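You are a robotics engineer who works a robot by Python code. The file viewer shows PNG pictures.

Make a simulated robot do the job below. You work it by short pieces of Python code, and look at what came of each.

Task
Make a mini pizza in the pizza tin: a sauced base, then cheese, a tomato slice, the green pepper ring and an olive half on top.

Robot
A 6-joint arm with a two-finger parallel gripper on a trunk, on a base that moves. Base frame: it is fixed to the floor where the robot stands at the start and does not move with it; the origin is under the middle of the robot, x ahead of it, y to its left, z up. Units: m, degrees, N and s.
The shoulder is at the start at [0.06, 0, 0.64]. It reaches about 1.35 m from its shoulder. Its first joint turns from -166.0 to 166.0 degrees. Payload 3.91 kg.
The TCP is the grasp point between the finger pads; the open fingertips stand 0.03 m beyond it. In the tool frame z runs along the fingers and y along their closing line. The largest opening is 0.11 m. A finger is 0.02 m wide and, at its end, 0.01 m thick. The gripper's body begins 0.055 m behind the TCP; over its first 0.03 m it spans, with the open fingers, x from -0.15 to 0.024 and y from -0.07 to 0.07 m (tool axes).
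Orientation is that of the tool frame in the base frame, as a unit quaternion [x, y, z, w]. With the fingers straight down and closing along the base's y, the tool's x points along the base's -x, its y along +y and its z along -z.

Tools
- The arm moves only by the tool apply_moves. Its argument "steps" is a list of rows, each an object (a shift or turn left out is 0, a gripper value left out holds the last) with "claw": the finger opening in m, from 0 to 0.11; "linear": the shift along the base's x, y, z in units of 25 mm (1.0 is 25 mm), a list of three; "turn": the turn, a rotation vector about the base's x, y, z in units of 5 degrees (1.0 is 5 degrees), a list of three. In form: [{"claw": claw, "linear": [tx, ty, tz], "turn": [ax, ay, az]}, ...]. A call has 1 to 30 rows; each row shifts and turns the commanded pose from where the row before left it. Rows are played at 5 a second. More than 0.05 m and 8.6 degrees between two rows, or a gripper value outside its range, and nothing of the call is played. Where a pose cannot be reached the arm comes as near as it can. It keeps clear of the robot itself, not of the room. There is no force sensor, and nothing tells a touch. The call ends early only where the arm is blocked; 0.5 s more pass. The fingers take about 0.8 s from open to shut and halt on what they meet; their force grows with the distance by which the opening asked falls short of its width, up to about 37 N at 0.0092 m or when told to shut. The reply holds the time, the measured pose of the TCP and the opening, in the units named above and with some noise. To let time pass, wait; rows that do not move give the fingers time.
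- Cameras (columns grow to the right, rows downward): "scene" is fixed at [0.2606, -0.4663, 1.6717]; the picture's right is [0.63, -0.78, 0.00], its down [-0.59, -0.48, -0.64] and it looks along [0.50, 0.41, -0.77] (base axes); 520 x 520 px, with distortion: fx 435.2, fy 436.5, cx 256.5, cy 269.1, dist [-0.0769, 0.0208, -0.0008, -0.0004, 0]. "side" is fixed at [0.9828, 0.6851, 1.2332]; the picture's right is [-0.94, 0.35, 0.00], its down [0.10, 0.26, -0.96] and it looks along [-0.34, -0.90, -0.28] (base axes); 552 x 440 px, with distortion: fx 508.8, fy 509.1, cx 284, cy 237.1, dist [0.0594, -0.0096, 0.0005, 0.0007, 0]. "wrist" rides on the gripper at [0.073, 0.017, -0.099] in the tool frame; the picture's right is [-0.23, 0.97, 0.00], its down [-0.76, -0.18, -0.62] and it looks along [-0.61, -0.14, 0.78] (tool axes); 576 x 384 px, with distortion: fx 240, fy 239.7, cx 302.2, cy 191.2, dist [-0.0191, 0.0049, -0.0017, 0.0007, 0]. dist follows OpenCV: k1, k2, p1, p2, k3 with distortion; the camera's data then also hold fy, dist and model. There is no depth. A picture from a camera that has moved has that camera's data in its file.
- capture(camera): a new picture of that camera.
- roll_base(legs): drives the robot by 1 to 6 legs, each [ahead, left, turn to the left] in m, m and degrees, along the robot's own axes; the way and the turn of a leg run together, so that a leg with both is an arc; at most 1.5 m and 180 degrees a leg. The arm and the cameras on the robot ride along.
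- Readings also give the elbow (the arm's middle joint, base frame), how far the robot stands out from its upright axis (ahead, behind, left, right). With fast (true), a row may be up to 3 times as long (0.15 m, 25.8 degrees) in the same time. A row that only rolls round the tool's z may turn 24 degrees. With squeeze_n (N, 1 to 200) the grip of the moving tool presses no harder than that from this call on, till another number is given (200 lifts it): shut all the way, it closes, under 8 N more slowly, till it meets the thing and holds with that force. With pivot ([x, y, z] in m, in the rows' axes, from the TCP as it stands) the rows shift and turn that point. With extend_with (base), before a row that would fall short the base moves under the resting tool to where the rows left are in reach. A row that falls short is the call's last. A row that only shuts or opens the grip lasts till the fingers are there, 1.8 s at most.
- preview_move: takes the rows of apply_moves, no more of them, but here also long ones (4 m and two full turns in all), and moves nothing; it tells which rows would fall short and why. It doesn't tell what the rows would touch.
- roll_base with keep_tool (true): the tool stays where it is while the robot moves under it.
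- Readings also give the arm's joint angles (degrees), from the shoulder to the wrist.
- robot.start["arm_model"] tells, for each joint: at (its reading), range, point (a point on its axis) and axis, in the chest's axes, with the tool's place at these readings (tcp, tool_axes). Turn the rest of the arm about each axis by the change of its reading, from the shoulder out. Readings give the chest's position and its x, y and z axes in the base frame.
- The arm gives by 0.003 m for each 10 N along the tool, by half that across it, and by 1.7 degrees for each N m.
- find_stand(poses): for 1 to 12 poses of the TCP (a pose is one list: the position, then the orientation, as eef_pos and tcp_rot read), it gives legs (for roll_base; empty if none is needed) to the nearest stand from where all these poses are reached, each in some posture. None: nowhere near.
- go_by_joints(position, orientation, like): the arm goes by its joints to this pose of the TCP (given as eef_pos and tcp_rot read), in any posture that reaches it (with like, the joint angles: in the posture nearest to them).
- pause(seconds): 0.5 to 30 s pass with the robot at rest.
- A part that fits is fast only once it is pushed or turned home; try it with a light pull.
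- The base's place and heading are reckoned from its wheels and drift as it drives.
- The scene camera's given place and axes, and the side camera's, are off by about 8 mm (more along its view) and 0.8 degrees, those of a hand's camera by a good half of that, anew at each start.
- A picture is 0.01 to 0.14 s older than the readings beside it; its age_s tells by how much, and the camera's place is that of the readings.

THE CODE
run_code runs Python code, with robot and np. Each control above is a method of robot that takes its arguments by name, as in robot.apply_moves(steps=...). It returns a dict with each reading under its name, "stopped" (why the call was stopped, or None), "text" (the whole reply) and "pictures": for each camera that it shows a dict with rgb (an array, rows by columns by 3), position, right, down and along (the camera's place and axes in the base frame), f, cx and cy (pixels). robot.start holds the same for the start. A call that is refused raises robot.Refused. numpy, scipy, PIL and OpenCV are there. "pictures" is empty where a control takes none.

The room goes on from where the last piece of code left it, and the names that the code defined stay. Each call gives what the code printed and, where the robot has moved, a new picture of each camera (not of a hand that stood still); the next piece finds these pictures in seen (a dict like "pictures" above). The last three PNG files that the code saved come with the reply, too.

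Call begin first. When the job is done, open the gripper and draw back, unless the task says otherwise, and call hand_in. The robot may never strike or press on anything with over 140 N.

Request:
begin()

```text
The code runs in /workdir/runs/start0.
clock: 0.0
eef_pos: [0.5313, 0.2358, 1.133]
tcp_rot: [0.0, 1.0, 0.001, 0.001]
width: 0.1101
joint angles: [-26.6, -5.9, 0.0, 89.7, 0.1, 96.0, 26.6]
elbow: [0.0447, -0.0063, 1.2341]
robot x, y, heading: [-0.0013, -0.0003, 0.1]
stands out: [0.683, 0.305, 0.306, 0.305]
chest position: [0.0611, 0.0001, 0.638]
chest axes: [[1.0, 0.0, -0.0023], [0.0, 1.0, -0.0007], [0.0023, 0.0007, 1.0]]
at 0 s; pictures: scene, wrist, side
```

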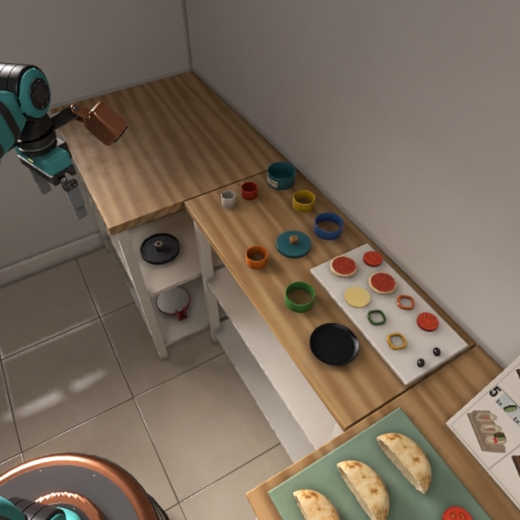

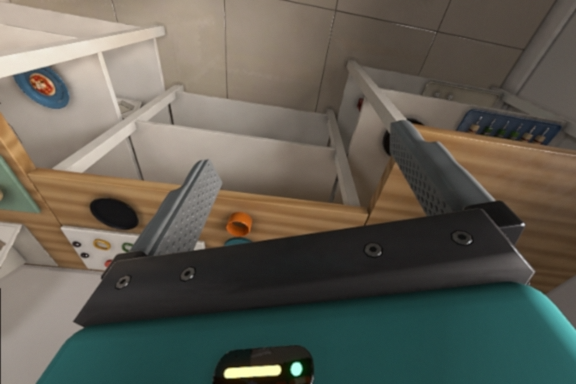

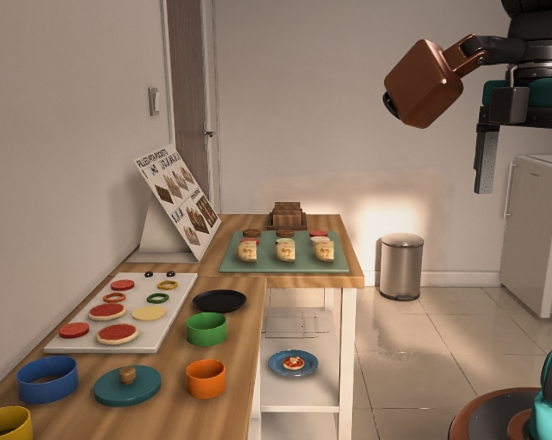

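```python
import numpy as np, cv2
from PIL import Image
s=robot.start
for k,v in s.items():
    if k!='pictures': print(k, v)
for c,p in s['pictures'].items():
    print(c,{k:(v if k!='rgb' else v.shape) for k,v in p.items()})
def crop(p,box,sc,name):
    im=Image.fromarray(p['rgb']).crop(box)
    im=im.resize((int(im.width*sc),int(im.height*sc)),Image.BICUBIC); im.save(name)
crop(s['pictures']['scene'],(280,220,490,410),5,'a.png')
crop(s['pictures']['side'],(20,240,280,380),4,'b.png')
```

```text
stopped None
text clock: 0.0
eef_pos: [0.5313, 0.2358, 1.133]
tcp_rot: [0.0, 1.0, 0.001, 0.001]
width: 0.1101
joint angles: [-26.6, -5.9, 0.0, 89.7, 0.1, 96.0, 26.6]
elbow: [0.0447, -0.0063, 1.2341]
robot x, y, heading: [-0.0013, -0.0003, 0.1]
stands out: [0.683, 0.305, 0.306, 0.305]
chest position: [0.0611, 0.0001, 0.638]
chest axes: [[1.0, 0.0, -0.0023], [0.0, 1.0, -0.0007], [0.0023, 0.0007, 1.0]]
clock 0.0
eef_pos [0.5313, 0.2358, 1.133]
tcp_rot [0.0, 1.0, 0.001, 0.001]
width 0.1101
joint angles [-26.6, -5.9, 0.0, 89.7, 0.1, 96.0, 26.6]
elbow [0.0447, -0.0063, 1.2341]
robot x, y, heading [-0.0013, -0.0003, 0.1]
stands out [0.683, 0.305, 0.306, 0.305]
chest position [0.0611, 0.0001, 0.638]
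chest axes [[1.0, 0.0, -0.0023], [0.0, 1.0, -0.0007], [0.0023, 0.0007, 1.0]]
arm_model {'at': [-26.63, -5.9, 0.0, 89.69, 0.05, 96.04, 26.63], 'range': [[-164.0, 164.0], [-84.0, 118.0], [0.0, 0.0], [2.0, 147.0], [-164.0, 164.0], [-115.0, 115.0], [-172.0, 172.0]], 'point': [[-0.0011, -0.0003, -0.1493], [-0.0015, -0.0004, 0.0007], [-0.0183, -0.0088, 0.1775], [-0.0162, -0.0076, 0.595], [0.1347, 0.0682, 0.6603], [0.4653, 0.234, 0.7015], [0.4656, 0.2342, 0.6315]], 'axis': [[0.0023, 0.0007, -1.0], [-0.4482, 0.8939, -0.0004], [0.0, 0.0, 0.0], [-0.4482, 0.8939, -0.0004], [0.8884, 0.4455, 0.1105], [-0.4483, 0.8939, 0.0005], [0.0045, 0.0028, -1.0]], 'slides': [False, False, False, False, False, False, False], 'tcp': [0.4662, 0.2345, 0.4965], 'tool_axes': [[-1.0, -0.0001, -0.0045], [-0.0001, 1.0, 0.0028], [0.0045, 0.0028, -1.0]]}
scene {'position': array([ 0.2606, -0.4663,  1.6717]), 'right': array([ 0.6315, -0.7754,  0.    ]), 'down': array([-0.5942, -0.4839, -0.6425]), 'along': array([ 0.4982,  0.4057, -0.7663]), 'f': 435.2, 'cx': 256.5, 'cy': 269.1, 'fy': 436.5, 'dist': array([-0.0769,  0.0208, -0.0008, -0.0004,  0.    ]), 'model': 'radial', 'age_s': 0.093, 'rgb': (520, 520, 3)}
wrist {'position': array([0.4578, 0.2532, 1.2304]), 'right': array([0.2265, 0.974 , 0.0013]), 'down': array([ 0.7615, -0.1779,  0.6233]), 'along': array([ 0.6074, -0.1402, -0.782 ]), 'f': 240.0, 'cx': 302.2, 'cy': 191.2, 'fy': 239.7, 'dist': array([-0.0191,  0.0049, -0.0017,  0.0007,  0.    ]), 'model': 'radial', 'age_s': 0.085, 'rgb': (384, 576, 3)}
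side {'position': array([0.9828, 0.6851, 1.2332]), 'right': array([-0.935 ,  0.3546,  0.    ]), 'down': array([ 0.0994,  0.262 , -0.9599]), 'along': array([-0.3404, -0.8975, -0.2802]), 'f': 508.8, 'cx': 284.0, 'cy': 237.1, 'fy': 509.1, 'dist': array([ 0.0594, -0.0096,  0.0005,  0.0007,  0.    ]), 'model': 'radial', 'age_s': 0.099, 'rgb': (440, 552, 3)}
at 0 s; pictures: a.png, b.png
```

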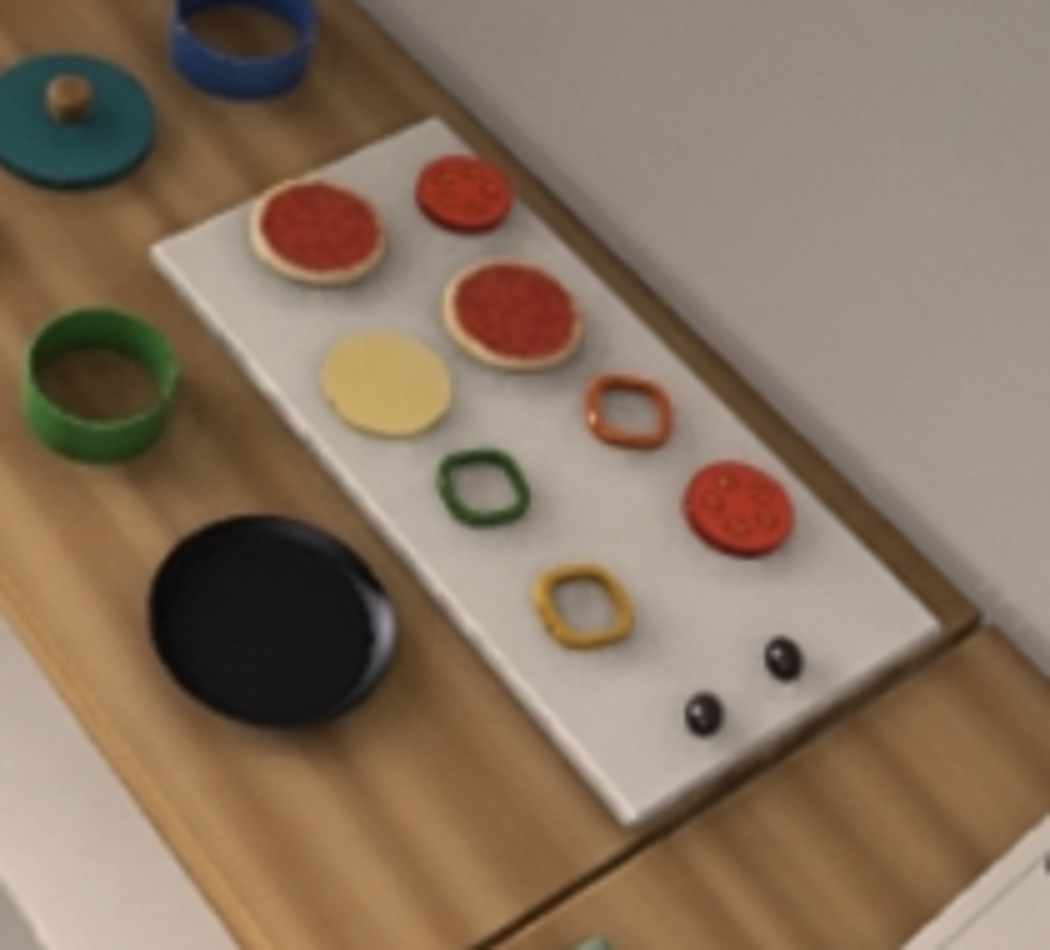

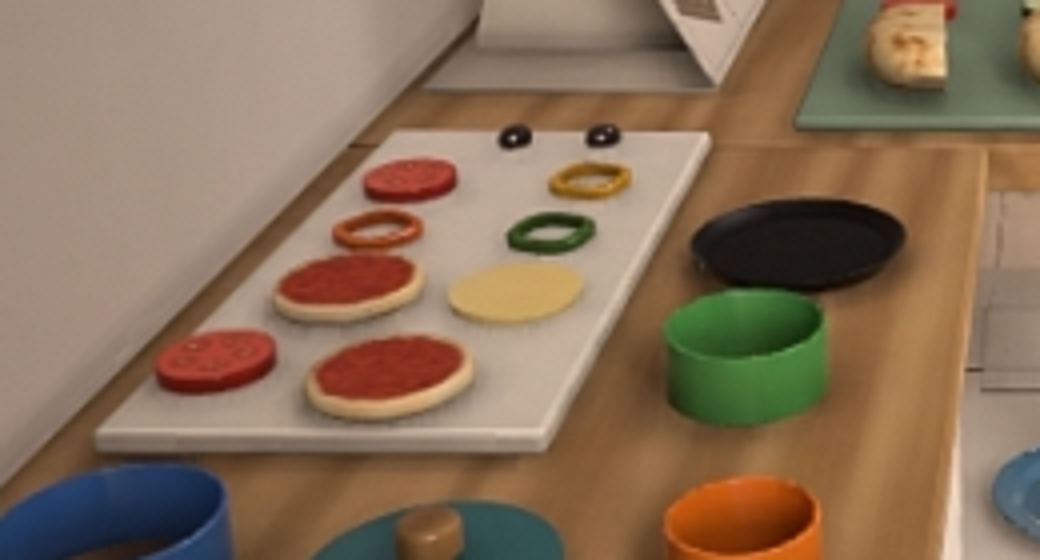

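```python
from scipy.spatial.transform import Rotation as R
def K(p): return np.array([[p['f'],0,p['cx']],[0,p.get('fy',p['f']),p['cy']],[0,0,1.]])
def Rm(p): 
    M=np.array([p['right'],p['down'],p['along']]).T
    u,_,vt=np.linalg.svd(M); return u@vt
def ray(p,uv):
    n=cv2.undistortPoints(np.array(uv,float).reshape(1,1,2),K(p),np.array(p['dist'],float)).ravel()
    d=Rm(p)@np.array([n[0],n[1],1]); return np.array(p['position'],float),d/np.linalg.norm(d)
def onz(p,uv,z):
    o,d=ray(p,uv); return o+d*(z-o[2])/d[2]
def proj(p,X):
    X=np.atleast_2d(np.array(X,float)); Xc=(X-p['position'])@Rm(p)
    uv,_=cv2.projectPoints(Xc,np.zeros(3),np.zeros(3),K(p),np.array(p['dist'],float)); return uv.reshape(-1,2)
def tri(rs):
    A=np.zeros((3,3));b=np.zeros(3)
    for o,d in rs:
        M=np.eye(3)-np.outer(d,d);A+=M;b+=M@o
    X=np.linalg.solve(A,b)
    return X,[np.linalg.norm((np.eye(3)-np.outer(d,d))@(X-o)) for o,d in rs]
sc=s['pictures']['scene'];sd=s['pictures']['side']
pts={'base1':((319,228),(391,368)),'base2':((513,312),(349,280)),'tom1':((464,188),(215,352)),'tom2':((739,504),(410,175)),
'cheese':((386,384),(516,292)),'green':((483,486),(551,231)),'orange':((629,411),(378,228)),'yellow':((584,604),(590,179)),'ol1':((704,714),(603,135)),'ol2':((784,658),(515,136)),
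'tin':((273,620),(798,241)),'c1':((152,248),(548,430)),'c2':((436,118),(98,432)),'c3':((940,626),(395,131)),'c4':((628,820),(711,133))}
for k,(a,b) in pts.items():
    a=np.array(a)/5+[280,220]-.5;b=np.array(b)/4+[20,240]-.5
    X,e=tri([ray(sc,a),ray(sd,b)]);print(k,X.round(4),np.round(e,4))
```

```text
base1 [ 0.9658 -0.1815  0.8221] [0.0011 0.0011]
base2 [ 0.9795 -0.2867  0.8222] [0.0004 0.0004]
tom1 [ 1.0373 -0.2263  0.8224] [0.0008 0.0008]
tom2 [ 0.9439 -0.4259  0.8211] [0.0014 0.0014]
cheese [ 0.9053 -0.2583  0.8156] [0.0003 0.0003]
green [ 0.8807 -0.3255  0.8173] [0.0003 0.0003]
orange [ 0.9634 -0.36    0.8181] [0.0004 0.0004]
yellow [ 0.8518 -0.3933  0.8174] [0.0013 0.0013]
ol1 [ 0.8346 -0.4616  0.8175] [0.0016 0.0016]
ol2 [ 0.8827 -0.4778  0.8178] [0.0017 0.0017]
tin [ 0.761  -0.2852  0.8095] [0.0009 0.0009]
c1 [ 0.9075 -0.1183  0.8124] [0.0011 0.0011]
c2 [ 1.0822 -0.1862  0.8123] [0.0011 0.0011]
c3 [ 0.9469 -0.528   0.8125] [0.0021 0.0021]
c4 [ 0.772  -0.4583  0.8115] [0.0015 0.0015]
at 0 s; pictures: none, as the robot has not moved
```

```python
a=np.array((976,612))/5+[280,220]-.5;b=np.array((350,145))/4+[20,240]-.5
X,e=tri([ray(sc,a),ray(sd,b)]);print('counter corner',X,e)
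n=np.array([0.93,-0.368,0]);n/=np.linalg.norm(n);tt=np.array([0.368,0.93,0]);tt/=np.linalg.norm(tt)
for uv in [(475,343),(400,268),(350,221),(300,169),(192,71)]:
    P=onz(sc,uv,0.80);print(uv,P.round(3),(P@n).round(3),(P@tt).round(3))
for uv in [(347,428),(300,362),(186,203)]:
    P=onz(sc,uv,0.80);print('front',uv,P.round(3),(P@n).round(3),(P@tt).round(3))
R0=R.from_quat([0,1,0,0])
def ori(yaw,tilt=0):
    return R.from_euler('z',yaw,degrees=True)*R0*R.from_euler('y',tilt,degrees=True)
last=robot.start
def cur(): return np.array(last['eef_pos'],float),R.from_quat(last['tcp_rot'])
def rows_to(p0,r0,p1,r1,step=0.03,ang=7,claw=None):
    dp=np.array(p1)-p0; rv=(r1*r0.inv()).as_rotvec(degrees=True)
    N=max(1,int(np.ceil(max(np.linalg.norm(dp)/step,np.linalg.norm(rv)/ang))))
    rows=[{'linear':list(map(float,dp/N/0.025)),'turn':list(map(float,rv/N/5))} for i in range(N)]
    if claw is not None:
        for r in rows: r['claw']=claw
    return rows
p0,r0=cur()
rows=rows_to(p0,r0,[0.80,-0.25,1.05],ori(68))
print(len(rows));print(robot.preview_move(steps=rows)['text'])
```

```text
counter corner [ 0.97233137 -0.53930905  0.80315199] [np.float64(0.0020347976469271252), np.float64(0.0020347976469270433)]
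(475, 343) [ 0.975 -0.542  0.8  ] 1.106 -0.145
(400, 268) [ 1.07  -0.296  0.8  ] 1.104 0.118
(350, 221) [ 1.139 -0.1    0.8  ] 1.096 0.326
(300, 169) [1.245 0.153 0.8  ] 1.102 0.6
(192, 71) [1.516 0.916 0.8  ] 1.073 1.41
front (347, 428) [ 0.618 -0.411  0.8  ] 0.726 -0.155
front (300, 362) [ 0.68 -0.25  0.8 ] 0.724 0.018
front (186, 203) [0.894 0.323 0.8  ] 0.712 0.629
19
every row is in reach
at 0 s; pictures: scene, wrist, side
```

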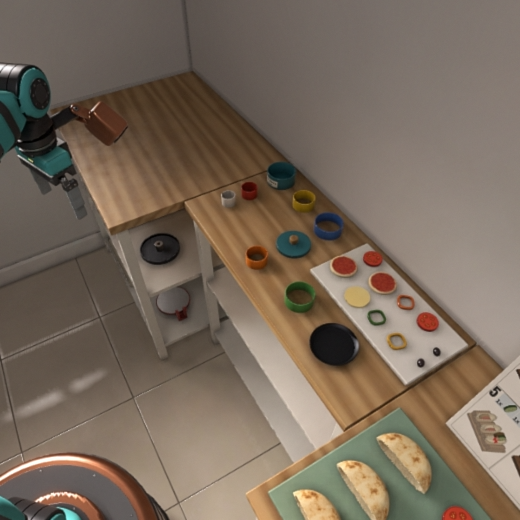

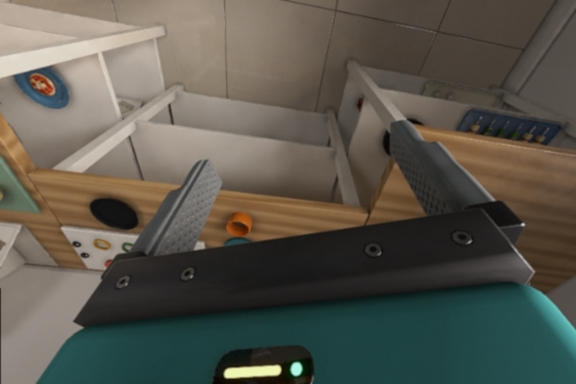

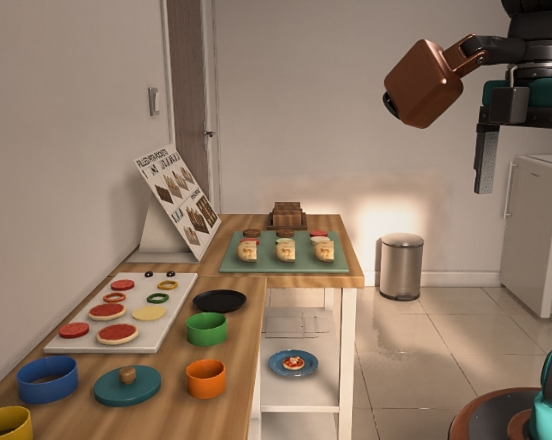

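```python
log=[]
def do(rows,**kw):
    global last
    r=None
    for i in range(0,len(rows),30):
        r=robot.apply_moves(steps=rows[i:i+30],**kw); last=r
        if r['stopped']: print('STOPPED',r['stopped']); break
    return r
def rep():
    p,r=cur(); 
    d=(r*R0.inv()).as_euler('zyx',degrees=True)
    print('t',last['clock'],'pos',p,'ypr',d.round(2),'w',last['width'],'J',last['joint angles'])
def go(p1,r1=None,step=0.03,ang=7,claw=None,hold=0,**kw):
    p0,r0=cur()
    if r1 is None: r1=r0
    rows=rows_to(p0,r0,p1,r1,step,ang,claw)+[{} for _ in range(hold)]
    r=do(rows,**kw); rep(); return r
r=go([0.84,-0.33,1.0],ori(68))
print(r['text'])
```

```text
t 5.8 pos [ 0.84   -0.3313  1.0024] ypr [ 6.808e+01 -9.000e-02  6.000e-02] w 0.1101 J [23.0, 25.2, 0.0, 63.8, 0.1, 90.6, -91.1]
clock: 5.8
eef_pos: [0.84, -0.3313, 1.0024]
tcp_rot: [-0.56, 0.829, 0.0, 0.001]
width: 0.1101
joint angles: [23.0, 25.2, 0.0, 63.8, 0.1, 90.6, -91.1]
elbow: [0.3309, -0.1156, 1.1553]
joints allow a turn about the tool's z of: [260.0, -80.0]
robot x, y, heading: [-0.0013, -0.0003, 0.1]
stands out: [0.963, 0.305, 0.305, 0.419]
chest position: [0.0631, -0.0023, 0.6383]
chest axes: [[1.0, 0.0, -0.0047], [0.0001, 1.0, 0.0016], [0.0047, -0.0016, 1.0]]
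at 6 s; pictures: scene, wrist, side
```

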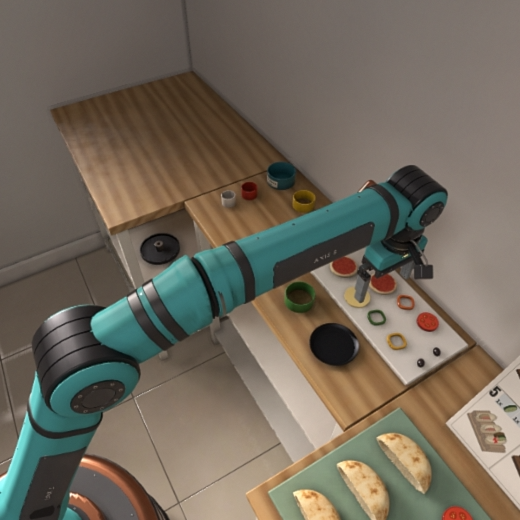

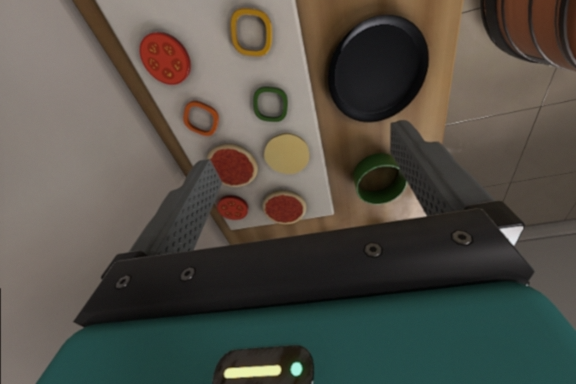

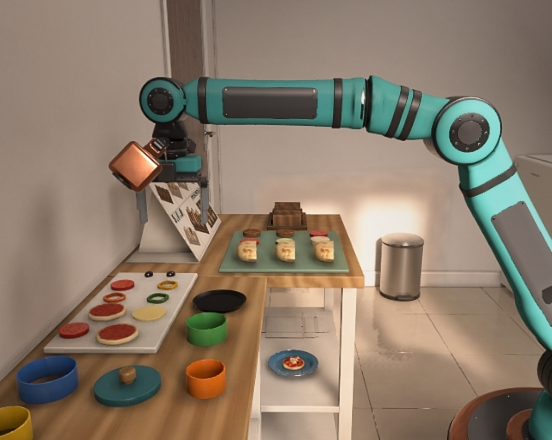

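```python
X,e=tri([ray(sc,(104,121)),ray(sd,(423,83))]);print(X,e, R.from_quat(s['tcp_rot']).inv().apply(X-np.array(s['eef_pos'])))
p,r=cur()
for d in [(0,0,0)]:
    Xt=R.from_quat(s['tcp_rot']).inv().apply(X-np.array(s['eef_pos']))
    print(proj(sd,p+r.apply(Xt)))
views=[]
def snap(tag=''):
    c=robot.capture(camera='wrist')
    v=dict(c['pictures']['wrist']); v['eef']=np.array(c['eef_pos']); v['rot']=R.from_quat(c['tcp_rot']); v['w']=c['width']; v['tag']=tag
    views.append(v); return v
c=robot.capture(camera='wrist');print(c['text'])
v=snap('a')
print({k:x for k,x in v.items() if k!='rgb'})
crop(v,(100,0,460,240),3,'a.png')
crop(seen['side'],(90,60,250,240),5,'b.png')
crop(seen['scene'],(330,150,470,320),5,'c.png')
```

```text
[0.64280099 0.20827041 1.23773785] [np.float64(0.0020160446456082555), np.float64(0.002016044645608111)] [-0.11171029 -0.02732029 -0.10456949]
[[136.62111629 163.22664563]]
taken
Traceback (most recent call last):
  File "code5", line 13, in <module>
    v=snap('a')
  File "code5", line 10, in snap
    v=dict(c['pictures']['wrist']); v['eef']=np.array(c['eef_pos']); v['rot']=R.from_quat(c['tcp_rot']); v['w']=c['width']; v['tag']=tag
                                                      ~^^^^^^^^^^^
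KeyError: 'eef_pos'
at 6 s; pictures: none, as the robot has not moved
```

```python
print(c.keys(), {k:x for k,x in c['pictures']['wrist'].items() if k!='rgb'})
print({k:x for k,x in last['pictures']['wrist'].items() if k!='rgb'})
def snap(tag=''):
    c=robot.capture(camera='wrist')
    v=dict(c['pictures']['wrist']); p,r=cur(); v['eef']=p; v['rot']=r; v['w']=last['width']; v['tag']=tag
    views.append(v); return v
v=snap('a')
print(v['rot'].inv().apply(v['position']-v['eef']))
crop(v,(100,0,460,240),3,'a.png')
crop(seen['side'],(90,60,250,240),5,'b.png')
crop(seen['scene'],(330,150,470,320),5,'c.png')
```

```text
dict_keys(['stopped', 'text', 'taken', 'pictures']) {'position': array([ 0.7954, -0.3912,  1.101 ]), 'right': array([-8.181e-01,  5.751e-01, -5.000e-04]), 'down': array([0.4489, 0.6392, 0.6244]), 'along': array([ 0.3594,  0.5106, -0.7811]), 'f': 240.0, 'cx': 302.2, 'cy': 191.2, 'fy': 239.7, 'dist': array([-0.0191,  0.0049, -0.0017,  0.0007,  0.    ]), 'model': 'radial', 'age_s': 0.072}
Traceback (most recent call last):
  File "code6", line 3, in <module>
    print({k:x for k,x in last['pictures']['wrist'].items() if k!='rgb'})
                          ~~~~~~~~~~~~~~~~^^^^^^^^^
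KeyError: 'wrist'
at 6 s; pictures: none, as the robot has not moved
```

```python
def snap(tag=''):
    c=robot.capture(camera='wrist')
    v=dict(c['pictures']['wrist']); p,r=cur(); v['eef']=p; v['rot']=r; v['w']=last['width']; v['tag']=tag
    views.append(v); return v
v=snap('a')
print(v['rot'].inv().apply(v['position']-v['eef']))
crop(v,(100,0,460,240),3,'a.png')
crop(seen['side'],(90,60,250,240),5,'b.png')
crop(seen['scene'],(330,150,470,320),5,'c.png')
```

```text
[ 0.07205615  0.0189027  -0.09874072]
at 6 s; pictures: a.png, b.png, c.png
```

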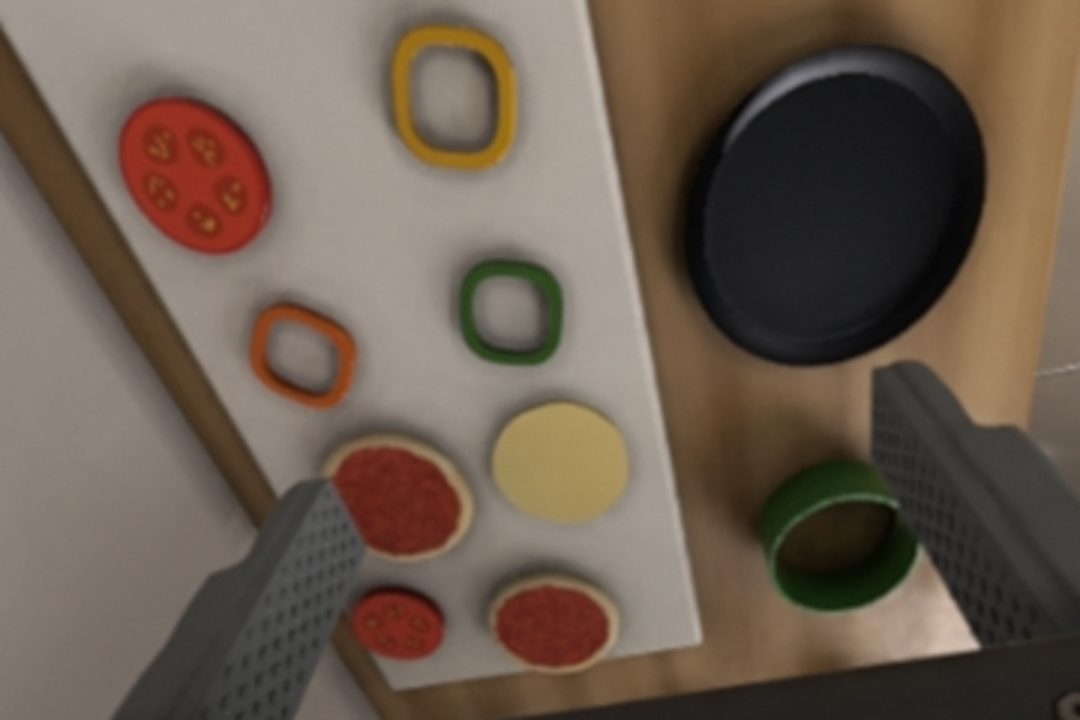

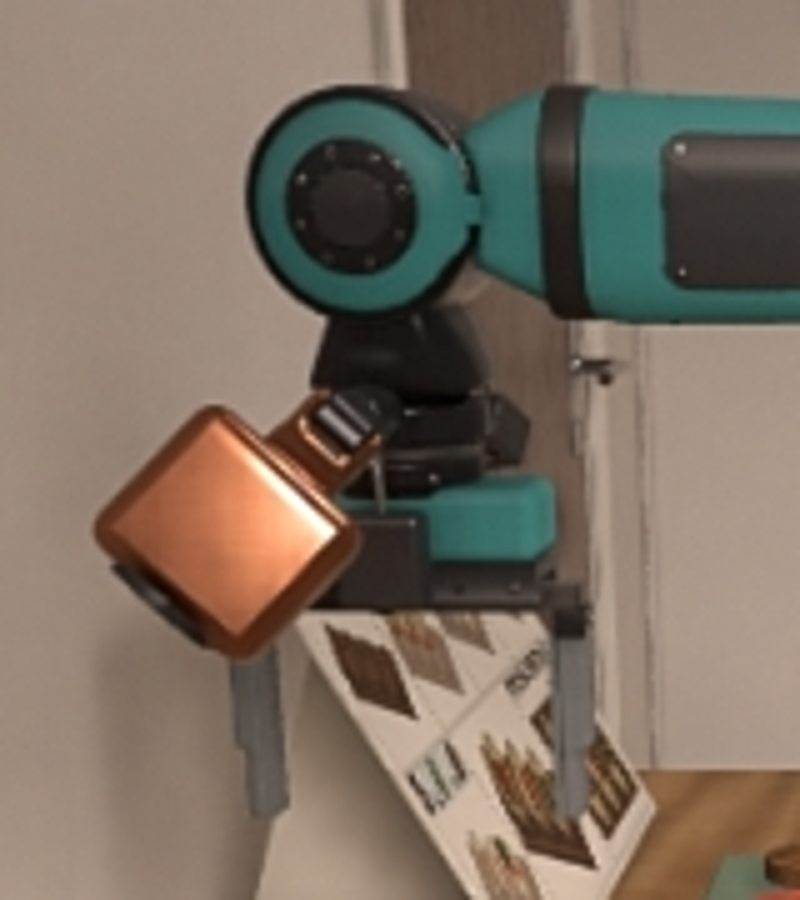

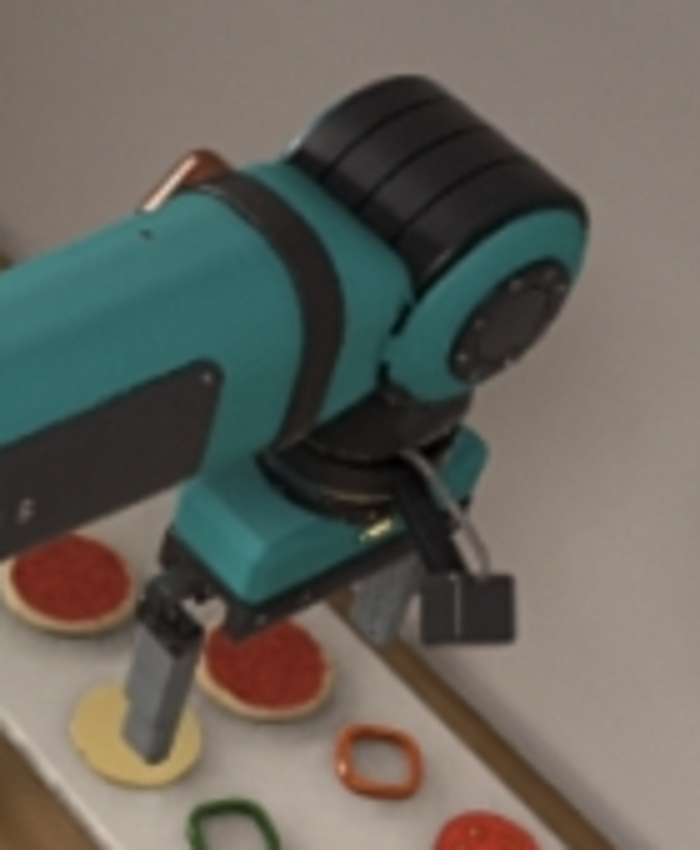

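```python
for P,yw in [([0.89,-0.27,0.93],68),([0.80,-0.27,0.93],68),([0.86,-0.37,0.93],68),([0.86,-0.30,0.95],15)]:
    go(P,ori(yw),hold=2); v=snap()
def sheet(vs,name,sc=1):
    ims=[v['rgb'] for v in vs]
    while len(ims)%2: ims.append(np.zeros_like(ims[0]))
    im=np.vstack([np.hstack(ims[i:i+2]) for i in range(0,len(ims),2)])
    Image.fromarray(im).resize((int(im.shape[1]*sc),int(im.shape[0]*sc)),Image.BICUBIC).save(name)
sheet(views[1:5],'a.png',1.3)
```

```text
t 7.3 pos [ 0.888  -0.2678  0.9297] ypr [6.798e+01 6.000e-02 1.000e-01] w 0.1101 J [18.0, 27.6, 0.0, 67.8, 0.0, 84.4, -86.0]
t 8.4 pos [ 0.8011 -0.2707  0.9286] ypr [6.798e+01 6.000e-02 1.000e-01] w 0.1101 J [20.1, 18.9, 0.0, 80.9, 0.0, 79.9, -88.1]
t 10.0 pos [ 0.8572 -0.3692  0.9312] ypr [67.98 -0.13 -0.19] w 0.1101 J [24.8, 28.5, 0.0, 66.0, 0.0, 85.1, -92.8]
t 12.1 pos [ 0.8633 -0.3001  0.9508] ypr [14.82  0.47  0.05] w 0.1101 J [20.5, 26.4, 0.0, 67.5, -0.1, 86.3, -35.2]
at 12 s; pictures: scene, wrist, side, a.png
```

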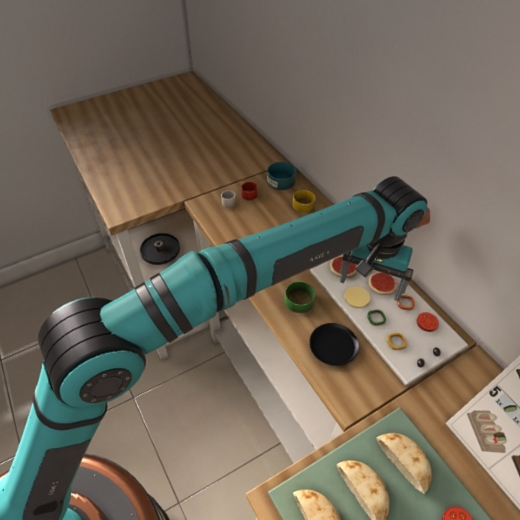

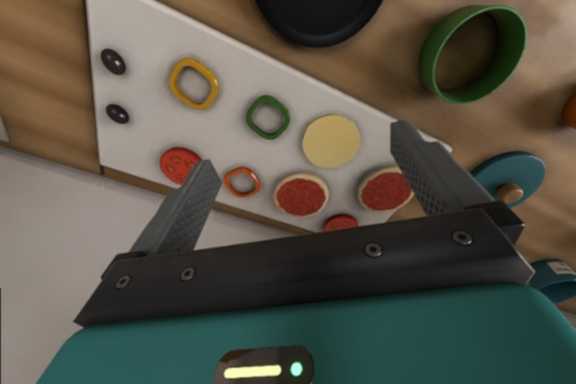

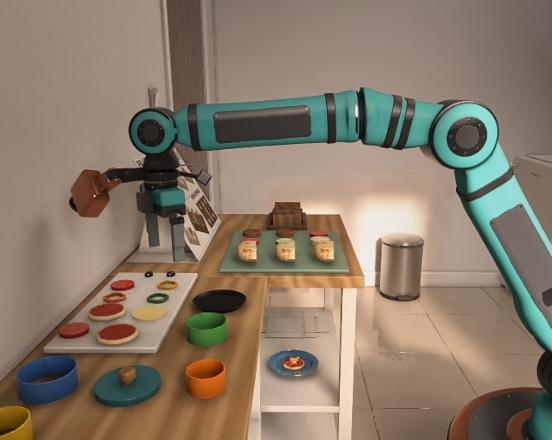

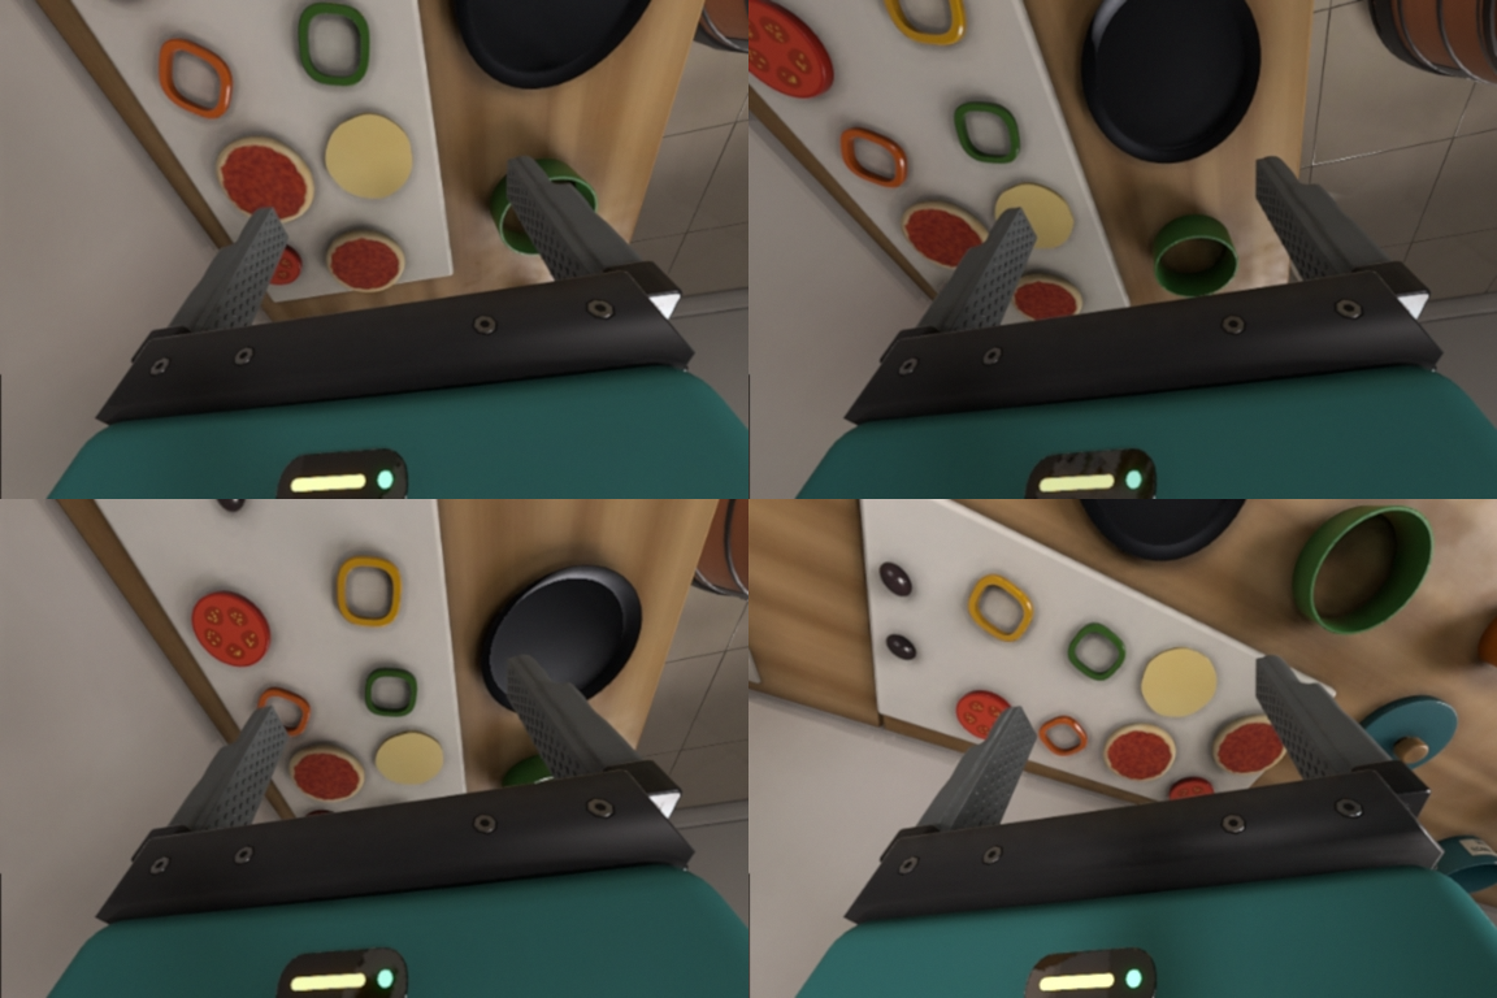

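```python
for i in range(4):
    last=robot.pause(seconds=0.5); rep(); print(last['chest position'],last['chest axes'])
for i in range(3):
    do([{},{}]); rep()
```

```text
t 12.6 pos [ 0.8633 -0.2999  0.9508] ypr [14.93  0.24  0.08] w 0.1101 J [20.5, 26.4, 0.0, 67.5, 0.0, 86.3, -35.4]
[0.0632, -0.0022, 0.6383] [[1.0, 0.0, -0.0049], [0.0, 1.0, 0.0015], [0.0049, -0.0015, 1.0]]
t 13.1 pos [ 0.8633 -0.3     0.9508] ypr [14.93  0.24  0.08] w 0.1101 J [20.5, 26.4, 0.0, 67.5, 0.0, 86.3, -35.4]
[0.0632, -0.0022, 0.6383] [[1.0, 0.0, -0.0049], [0.0, 1.0, 0.0015], [0.0049, -0.0015, 1.0]]
t 13.6 pos [ 0.8633 -0.3     0.9508] ypr [14.93  0.24  0.08] w 0.1101 J [20.5, 26.4, 0.0, 67.5, 0.0, 86.3, -35.4]
[0.0632, -0.0022, 0.6383] [[1.0, 0.0, -0.0049], [0.0, 1.0, 0.0015], [0.0049, -0.0015, 1.0]]
t 14.2 pos [ 0.8633 -0.3     0.9508] ypr [14.93  0.24  0.08] w 0.1101 J [20.5, 26.4, 0.0, 67.5, 0.0, 86.3, -35.4]
[0.0632, -0.0022, 0.6383] [[1.0, 0.0, -0.0049], [0.0, 1.0, 0.0015], [0.0049, -0.0015, 1.0]]
t 14.6 pos [ 0.8633 -0.3     0.9508] ypr [14.93  0.24  0.08] w 0.1101 J [20.5, 26.4, 0.0, 67.5, 0.0, 86.3, -35.4]
t 15.1 pos [ 0.8633 -0.3     0.9508] ypr [14.93  0.24  0.08] w 0.1101 J [20.5, 26.4, 0.0, 67.5, 0.0, 86.3, -35.4]
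t 15.6 pos [ 0.8633 -0.3     0.9508] ypr [14.93  0.24  0.08] w 0.1101 J [20.5, 26.4, 0.0, 67.5, 0.0, 86.3, -35.4]
at 16 s; pictures: scene, wrist, side
```

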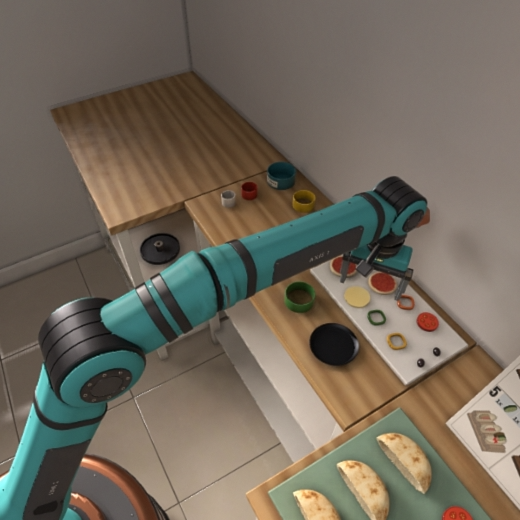

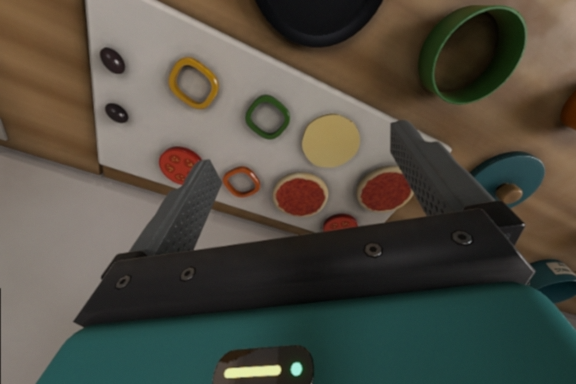

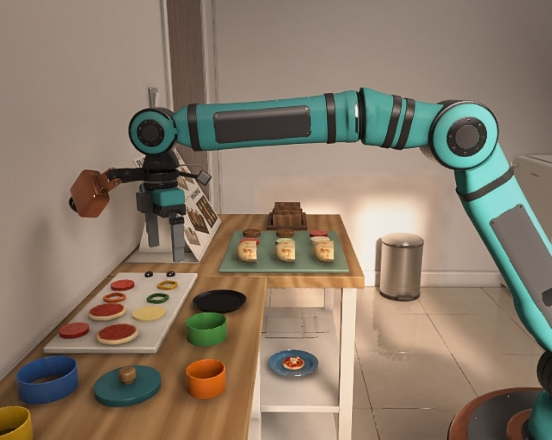

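```python
views.pop(); snap()
def settle(t=0.5):
    global last
    last=robot.pause(seconds=t)
for P,yw in [([0.89,-0.28,0.93],110),([0.86,-0.30,0.93],145),([0.80,-0.32,0.93],120),([0.85,-0.40,0.93],110)]:
    go(P,ori(yw),hold=2); settle(); v=snap()
sheet(views[5:9],'a.png',1.3)
```

```text
t 19.0 pos [ 0.8896 -0.2808  0.9278] ypr [1.0995e+02 9.0000e-02 7.0000e-02] w 0.1101 J [18.7, 28.2, 0.0, 66.8, 0.1, 84.8, -128.7]
t 21.1 pos [ 0.8584 -0.3014  0.931 ] ypr [145.2   -0.29   0.15] w 0.1101 J [20.7, 25.7, 0.0, 70.5, 0.3, 83.4, -166.0]
t 23.1 pos [ 0.8008 -0.3205  0.9315] ypr [1.2e+02 4.0e-02 1.6e-01] w 0.1101 J [23.4, 20.8, 0.0, 77.9, 0.0, 81.1, -143.4]
t 24.9 pos [ 0.8493 -0.4     0.9292] ypr [ 1.102e+02 -9.000e-02 -7.000e-02] w 0.1101 J [26.9, 29.2, 0.0, 65.2, 0.0, 85.2, -137.0]
at 25 s; pictures: scene, wrist, side, a.png
```

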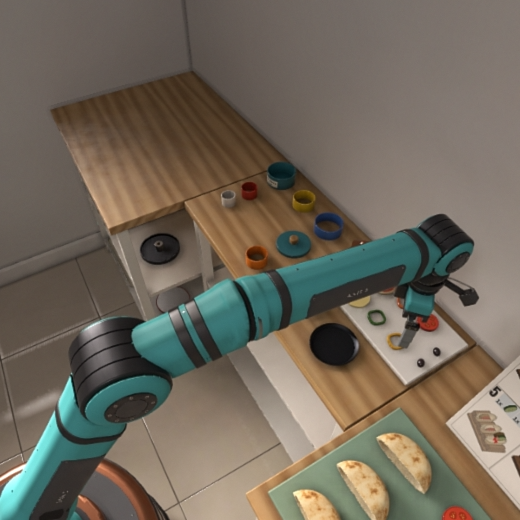

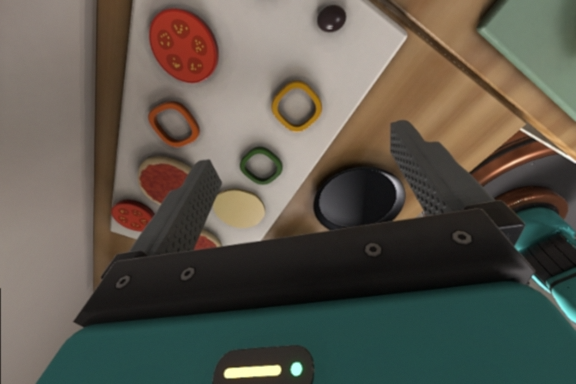

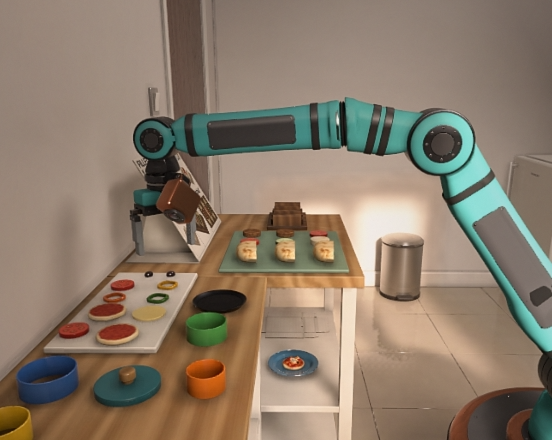

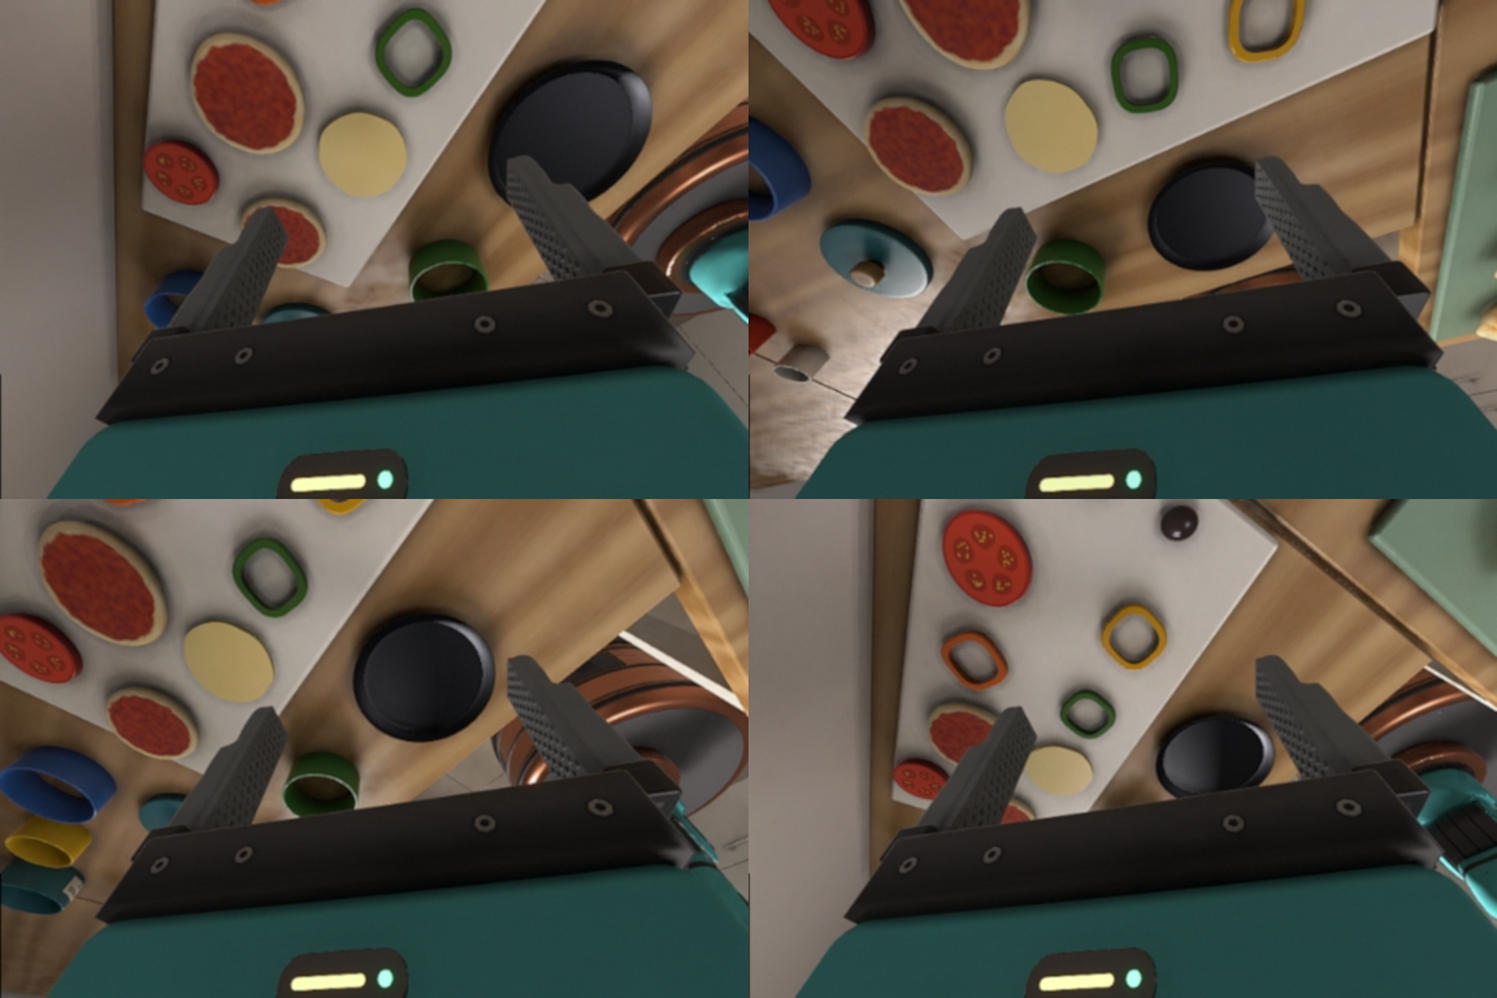

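```python
np.set_printoptions(suppress=True,linewidth=160,precision=4)
for v in views:
    Rc=R.from_matrix(Rm(v))
    print(v['eef'],v['rot'].inv().apply(v['position']-v['eef']),(v['rot'].inv()*Rc).as_rotvec(degrees=True))
init={'base1':(0.9658,-0.1815,0.822),'base2':(0.9795,-0.2867,0.822),'tom1':(1.0373,-0.2263,0.822),'tom2':(0.9439,-0.4259,0.821),'cheese':(0.9053,-0.2583,0.8156),'green':(0.8807,-0.3255,0.817),'orange':(0.9634,-0.36,0.818),'yellow':(0.8518,-0.3933,0.817),'tin':(0.761,-0.2852,0.8095),'ol1':(0.8346,-0.4616,0.8175),'ol2':(0.8827,-0.4778,0.8178)}
def ortho(v,c,half,z,res=0.0004):
    N=int(2*half/res); g=(np.arange(N)-N/2+.5)*res
    # picture: up = +x, left = +y
    Xs=c[0]-g[:,None]+0*g[None,:]; Ys=c[1]-g[None,:]+0*g[:,None]
    P=np.stack([Xs,Ys,np.full_like(Xs,z)],-1).reshape(-1,3)
    uv=proj(v,P).astype(np.float32).reshape(N,N,2)
    return cv2.remap(v['rgb'],uv[...,0],uv[...,1],cv2.INTER_CUBIC),Xs,Ys
ims=[ortho(v,(0.89,-0.32),0.2,0.815,0.0008)[0] for v in views[:9]]
Image.fromarray(np.vstack([np.hstack(ims[i:i+3]) for i in (0,3,6)])).save('a.png')
```

```text
[ 0.84   -0.3313  1.0024] [ 0.0721  0.0189 -0.0987] [-27.3898 -34.5268  98.8072]
[ 0.888  -0.2678  0.9297] [ 0.0739  0.0183 -0.0996] [-27.2152 -34.5129  98.7662]
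[ 0.8011 -0.2707  0.9286] [ 0.0723  0.0186 -0.0996] [-27.3068 -34.5072  98.7196]
[ 0.8572 -0.3692  0.9312] [ 0.0721  0.0158 -0.0982] [-27.5321 -34.5181  98.7868]
[ 0.8633 -0.3     0.9508] [ 0.0731  0.0174 -0.1003] [-27.4149 -34.4186  98.8195]
[ 0.8896 -0.2808  0.9278] [ 0.072   0.0166 -0.1001] [-27.3192 -34.5506  98.8622]
[ 0.8585 -0.3016  0.9308] [ 0.0732  0.0154 -0.1002] [-27.3825 -34.5199  98.737 ]
[ 0.8011 -0.3207  0.932 ] [ 0.0718  0.0162 -0.0981] [-27.5152 -34.5487  98.6886]
[ 0.8494 -0.3995  0.9279] [ 0.073   0.0168 -0.1   ] [-27.3726 -34.5168  98.8033]
at 25 s; pictures: a.png
```

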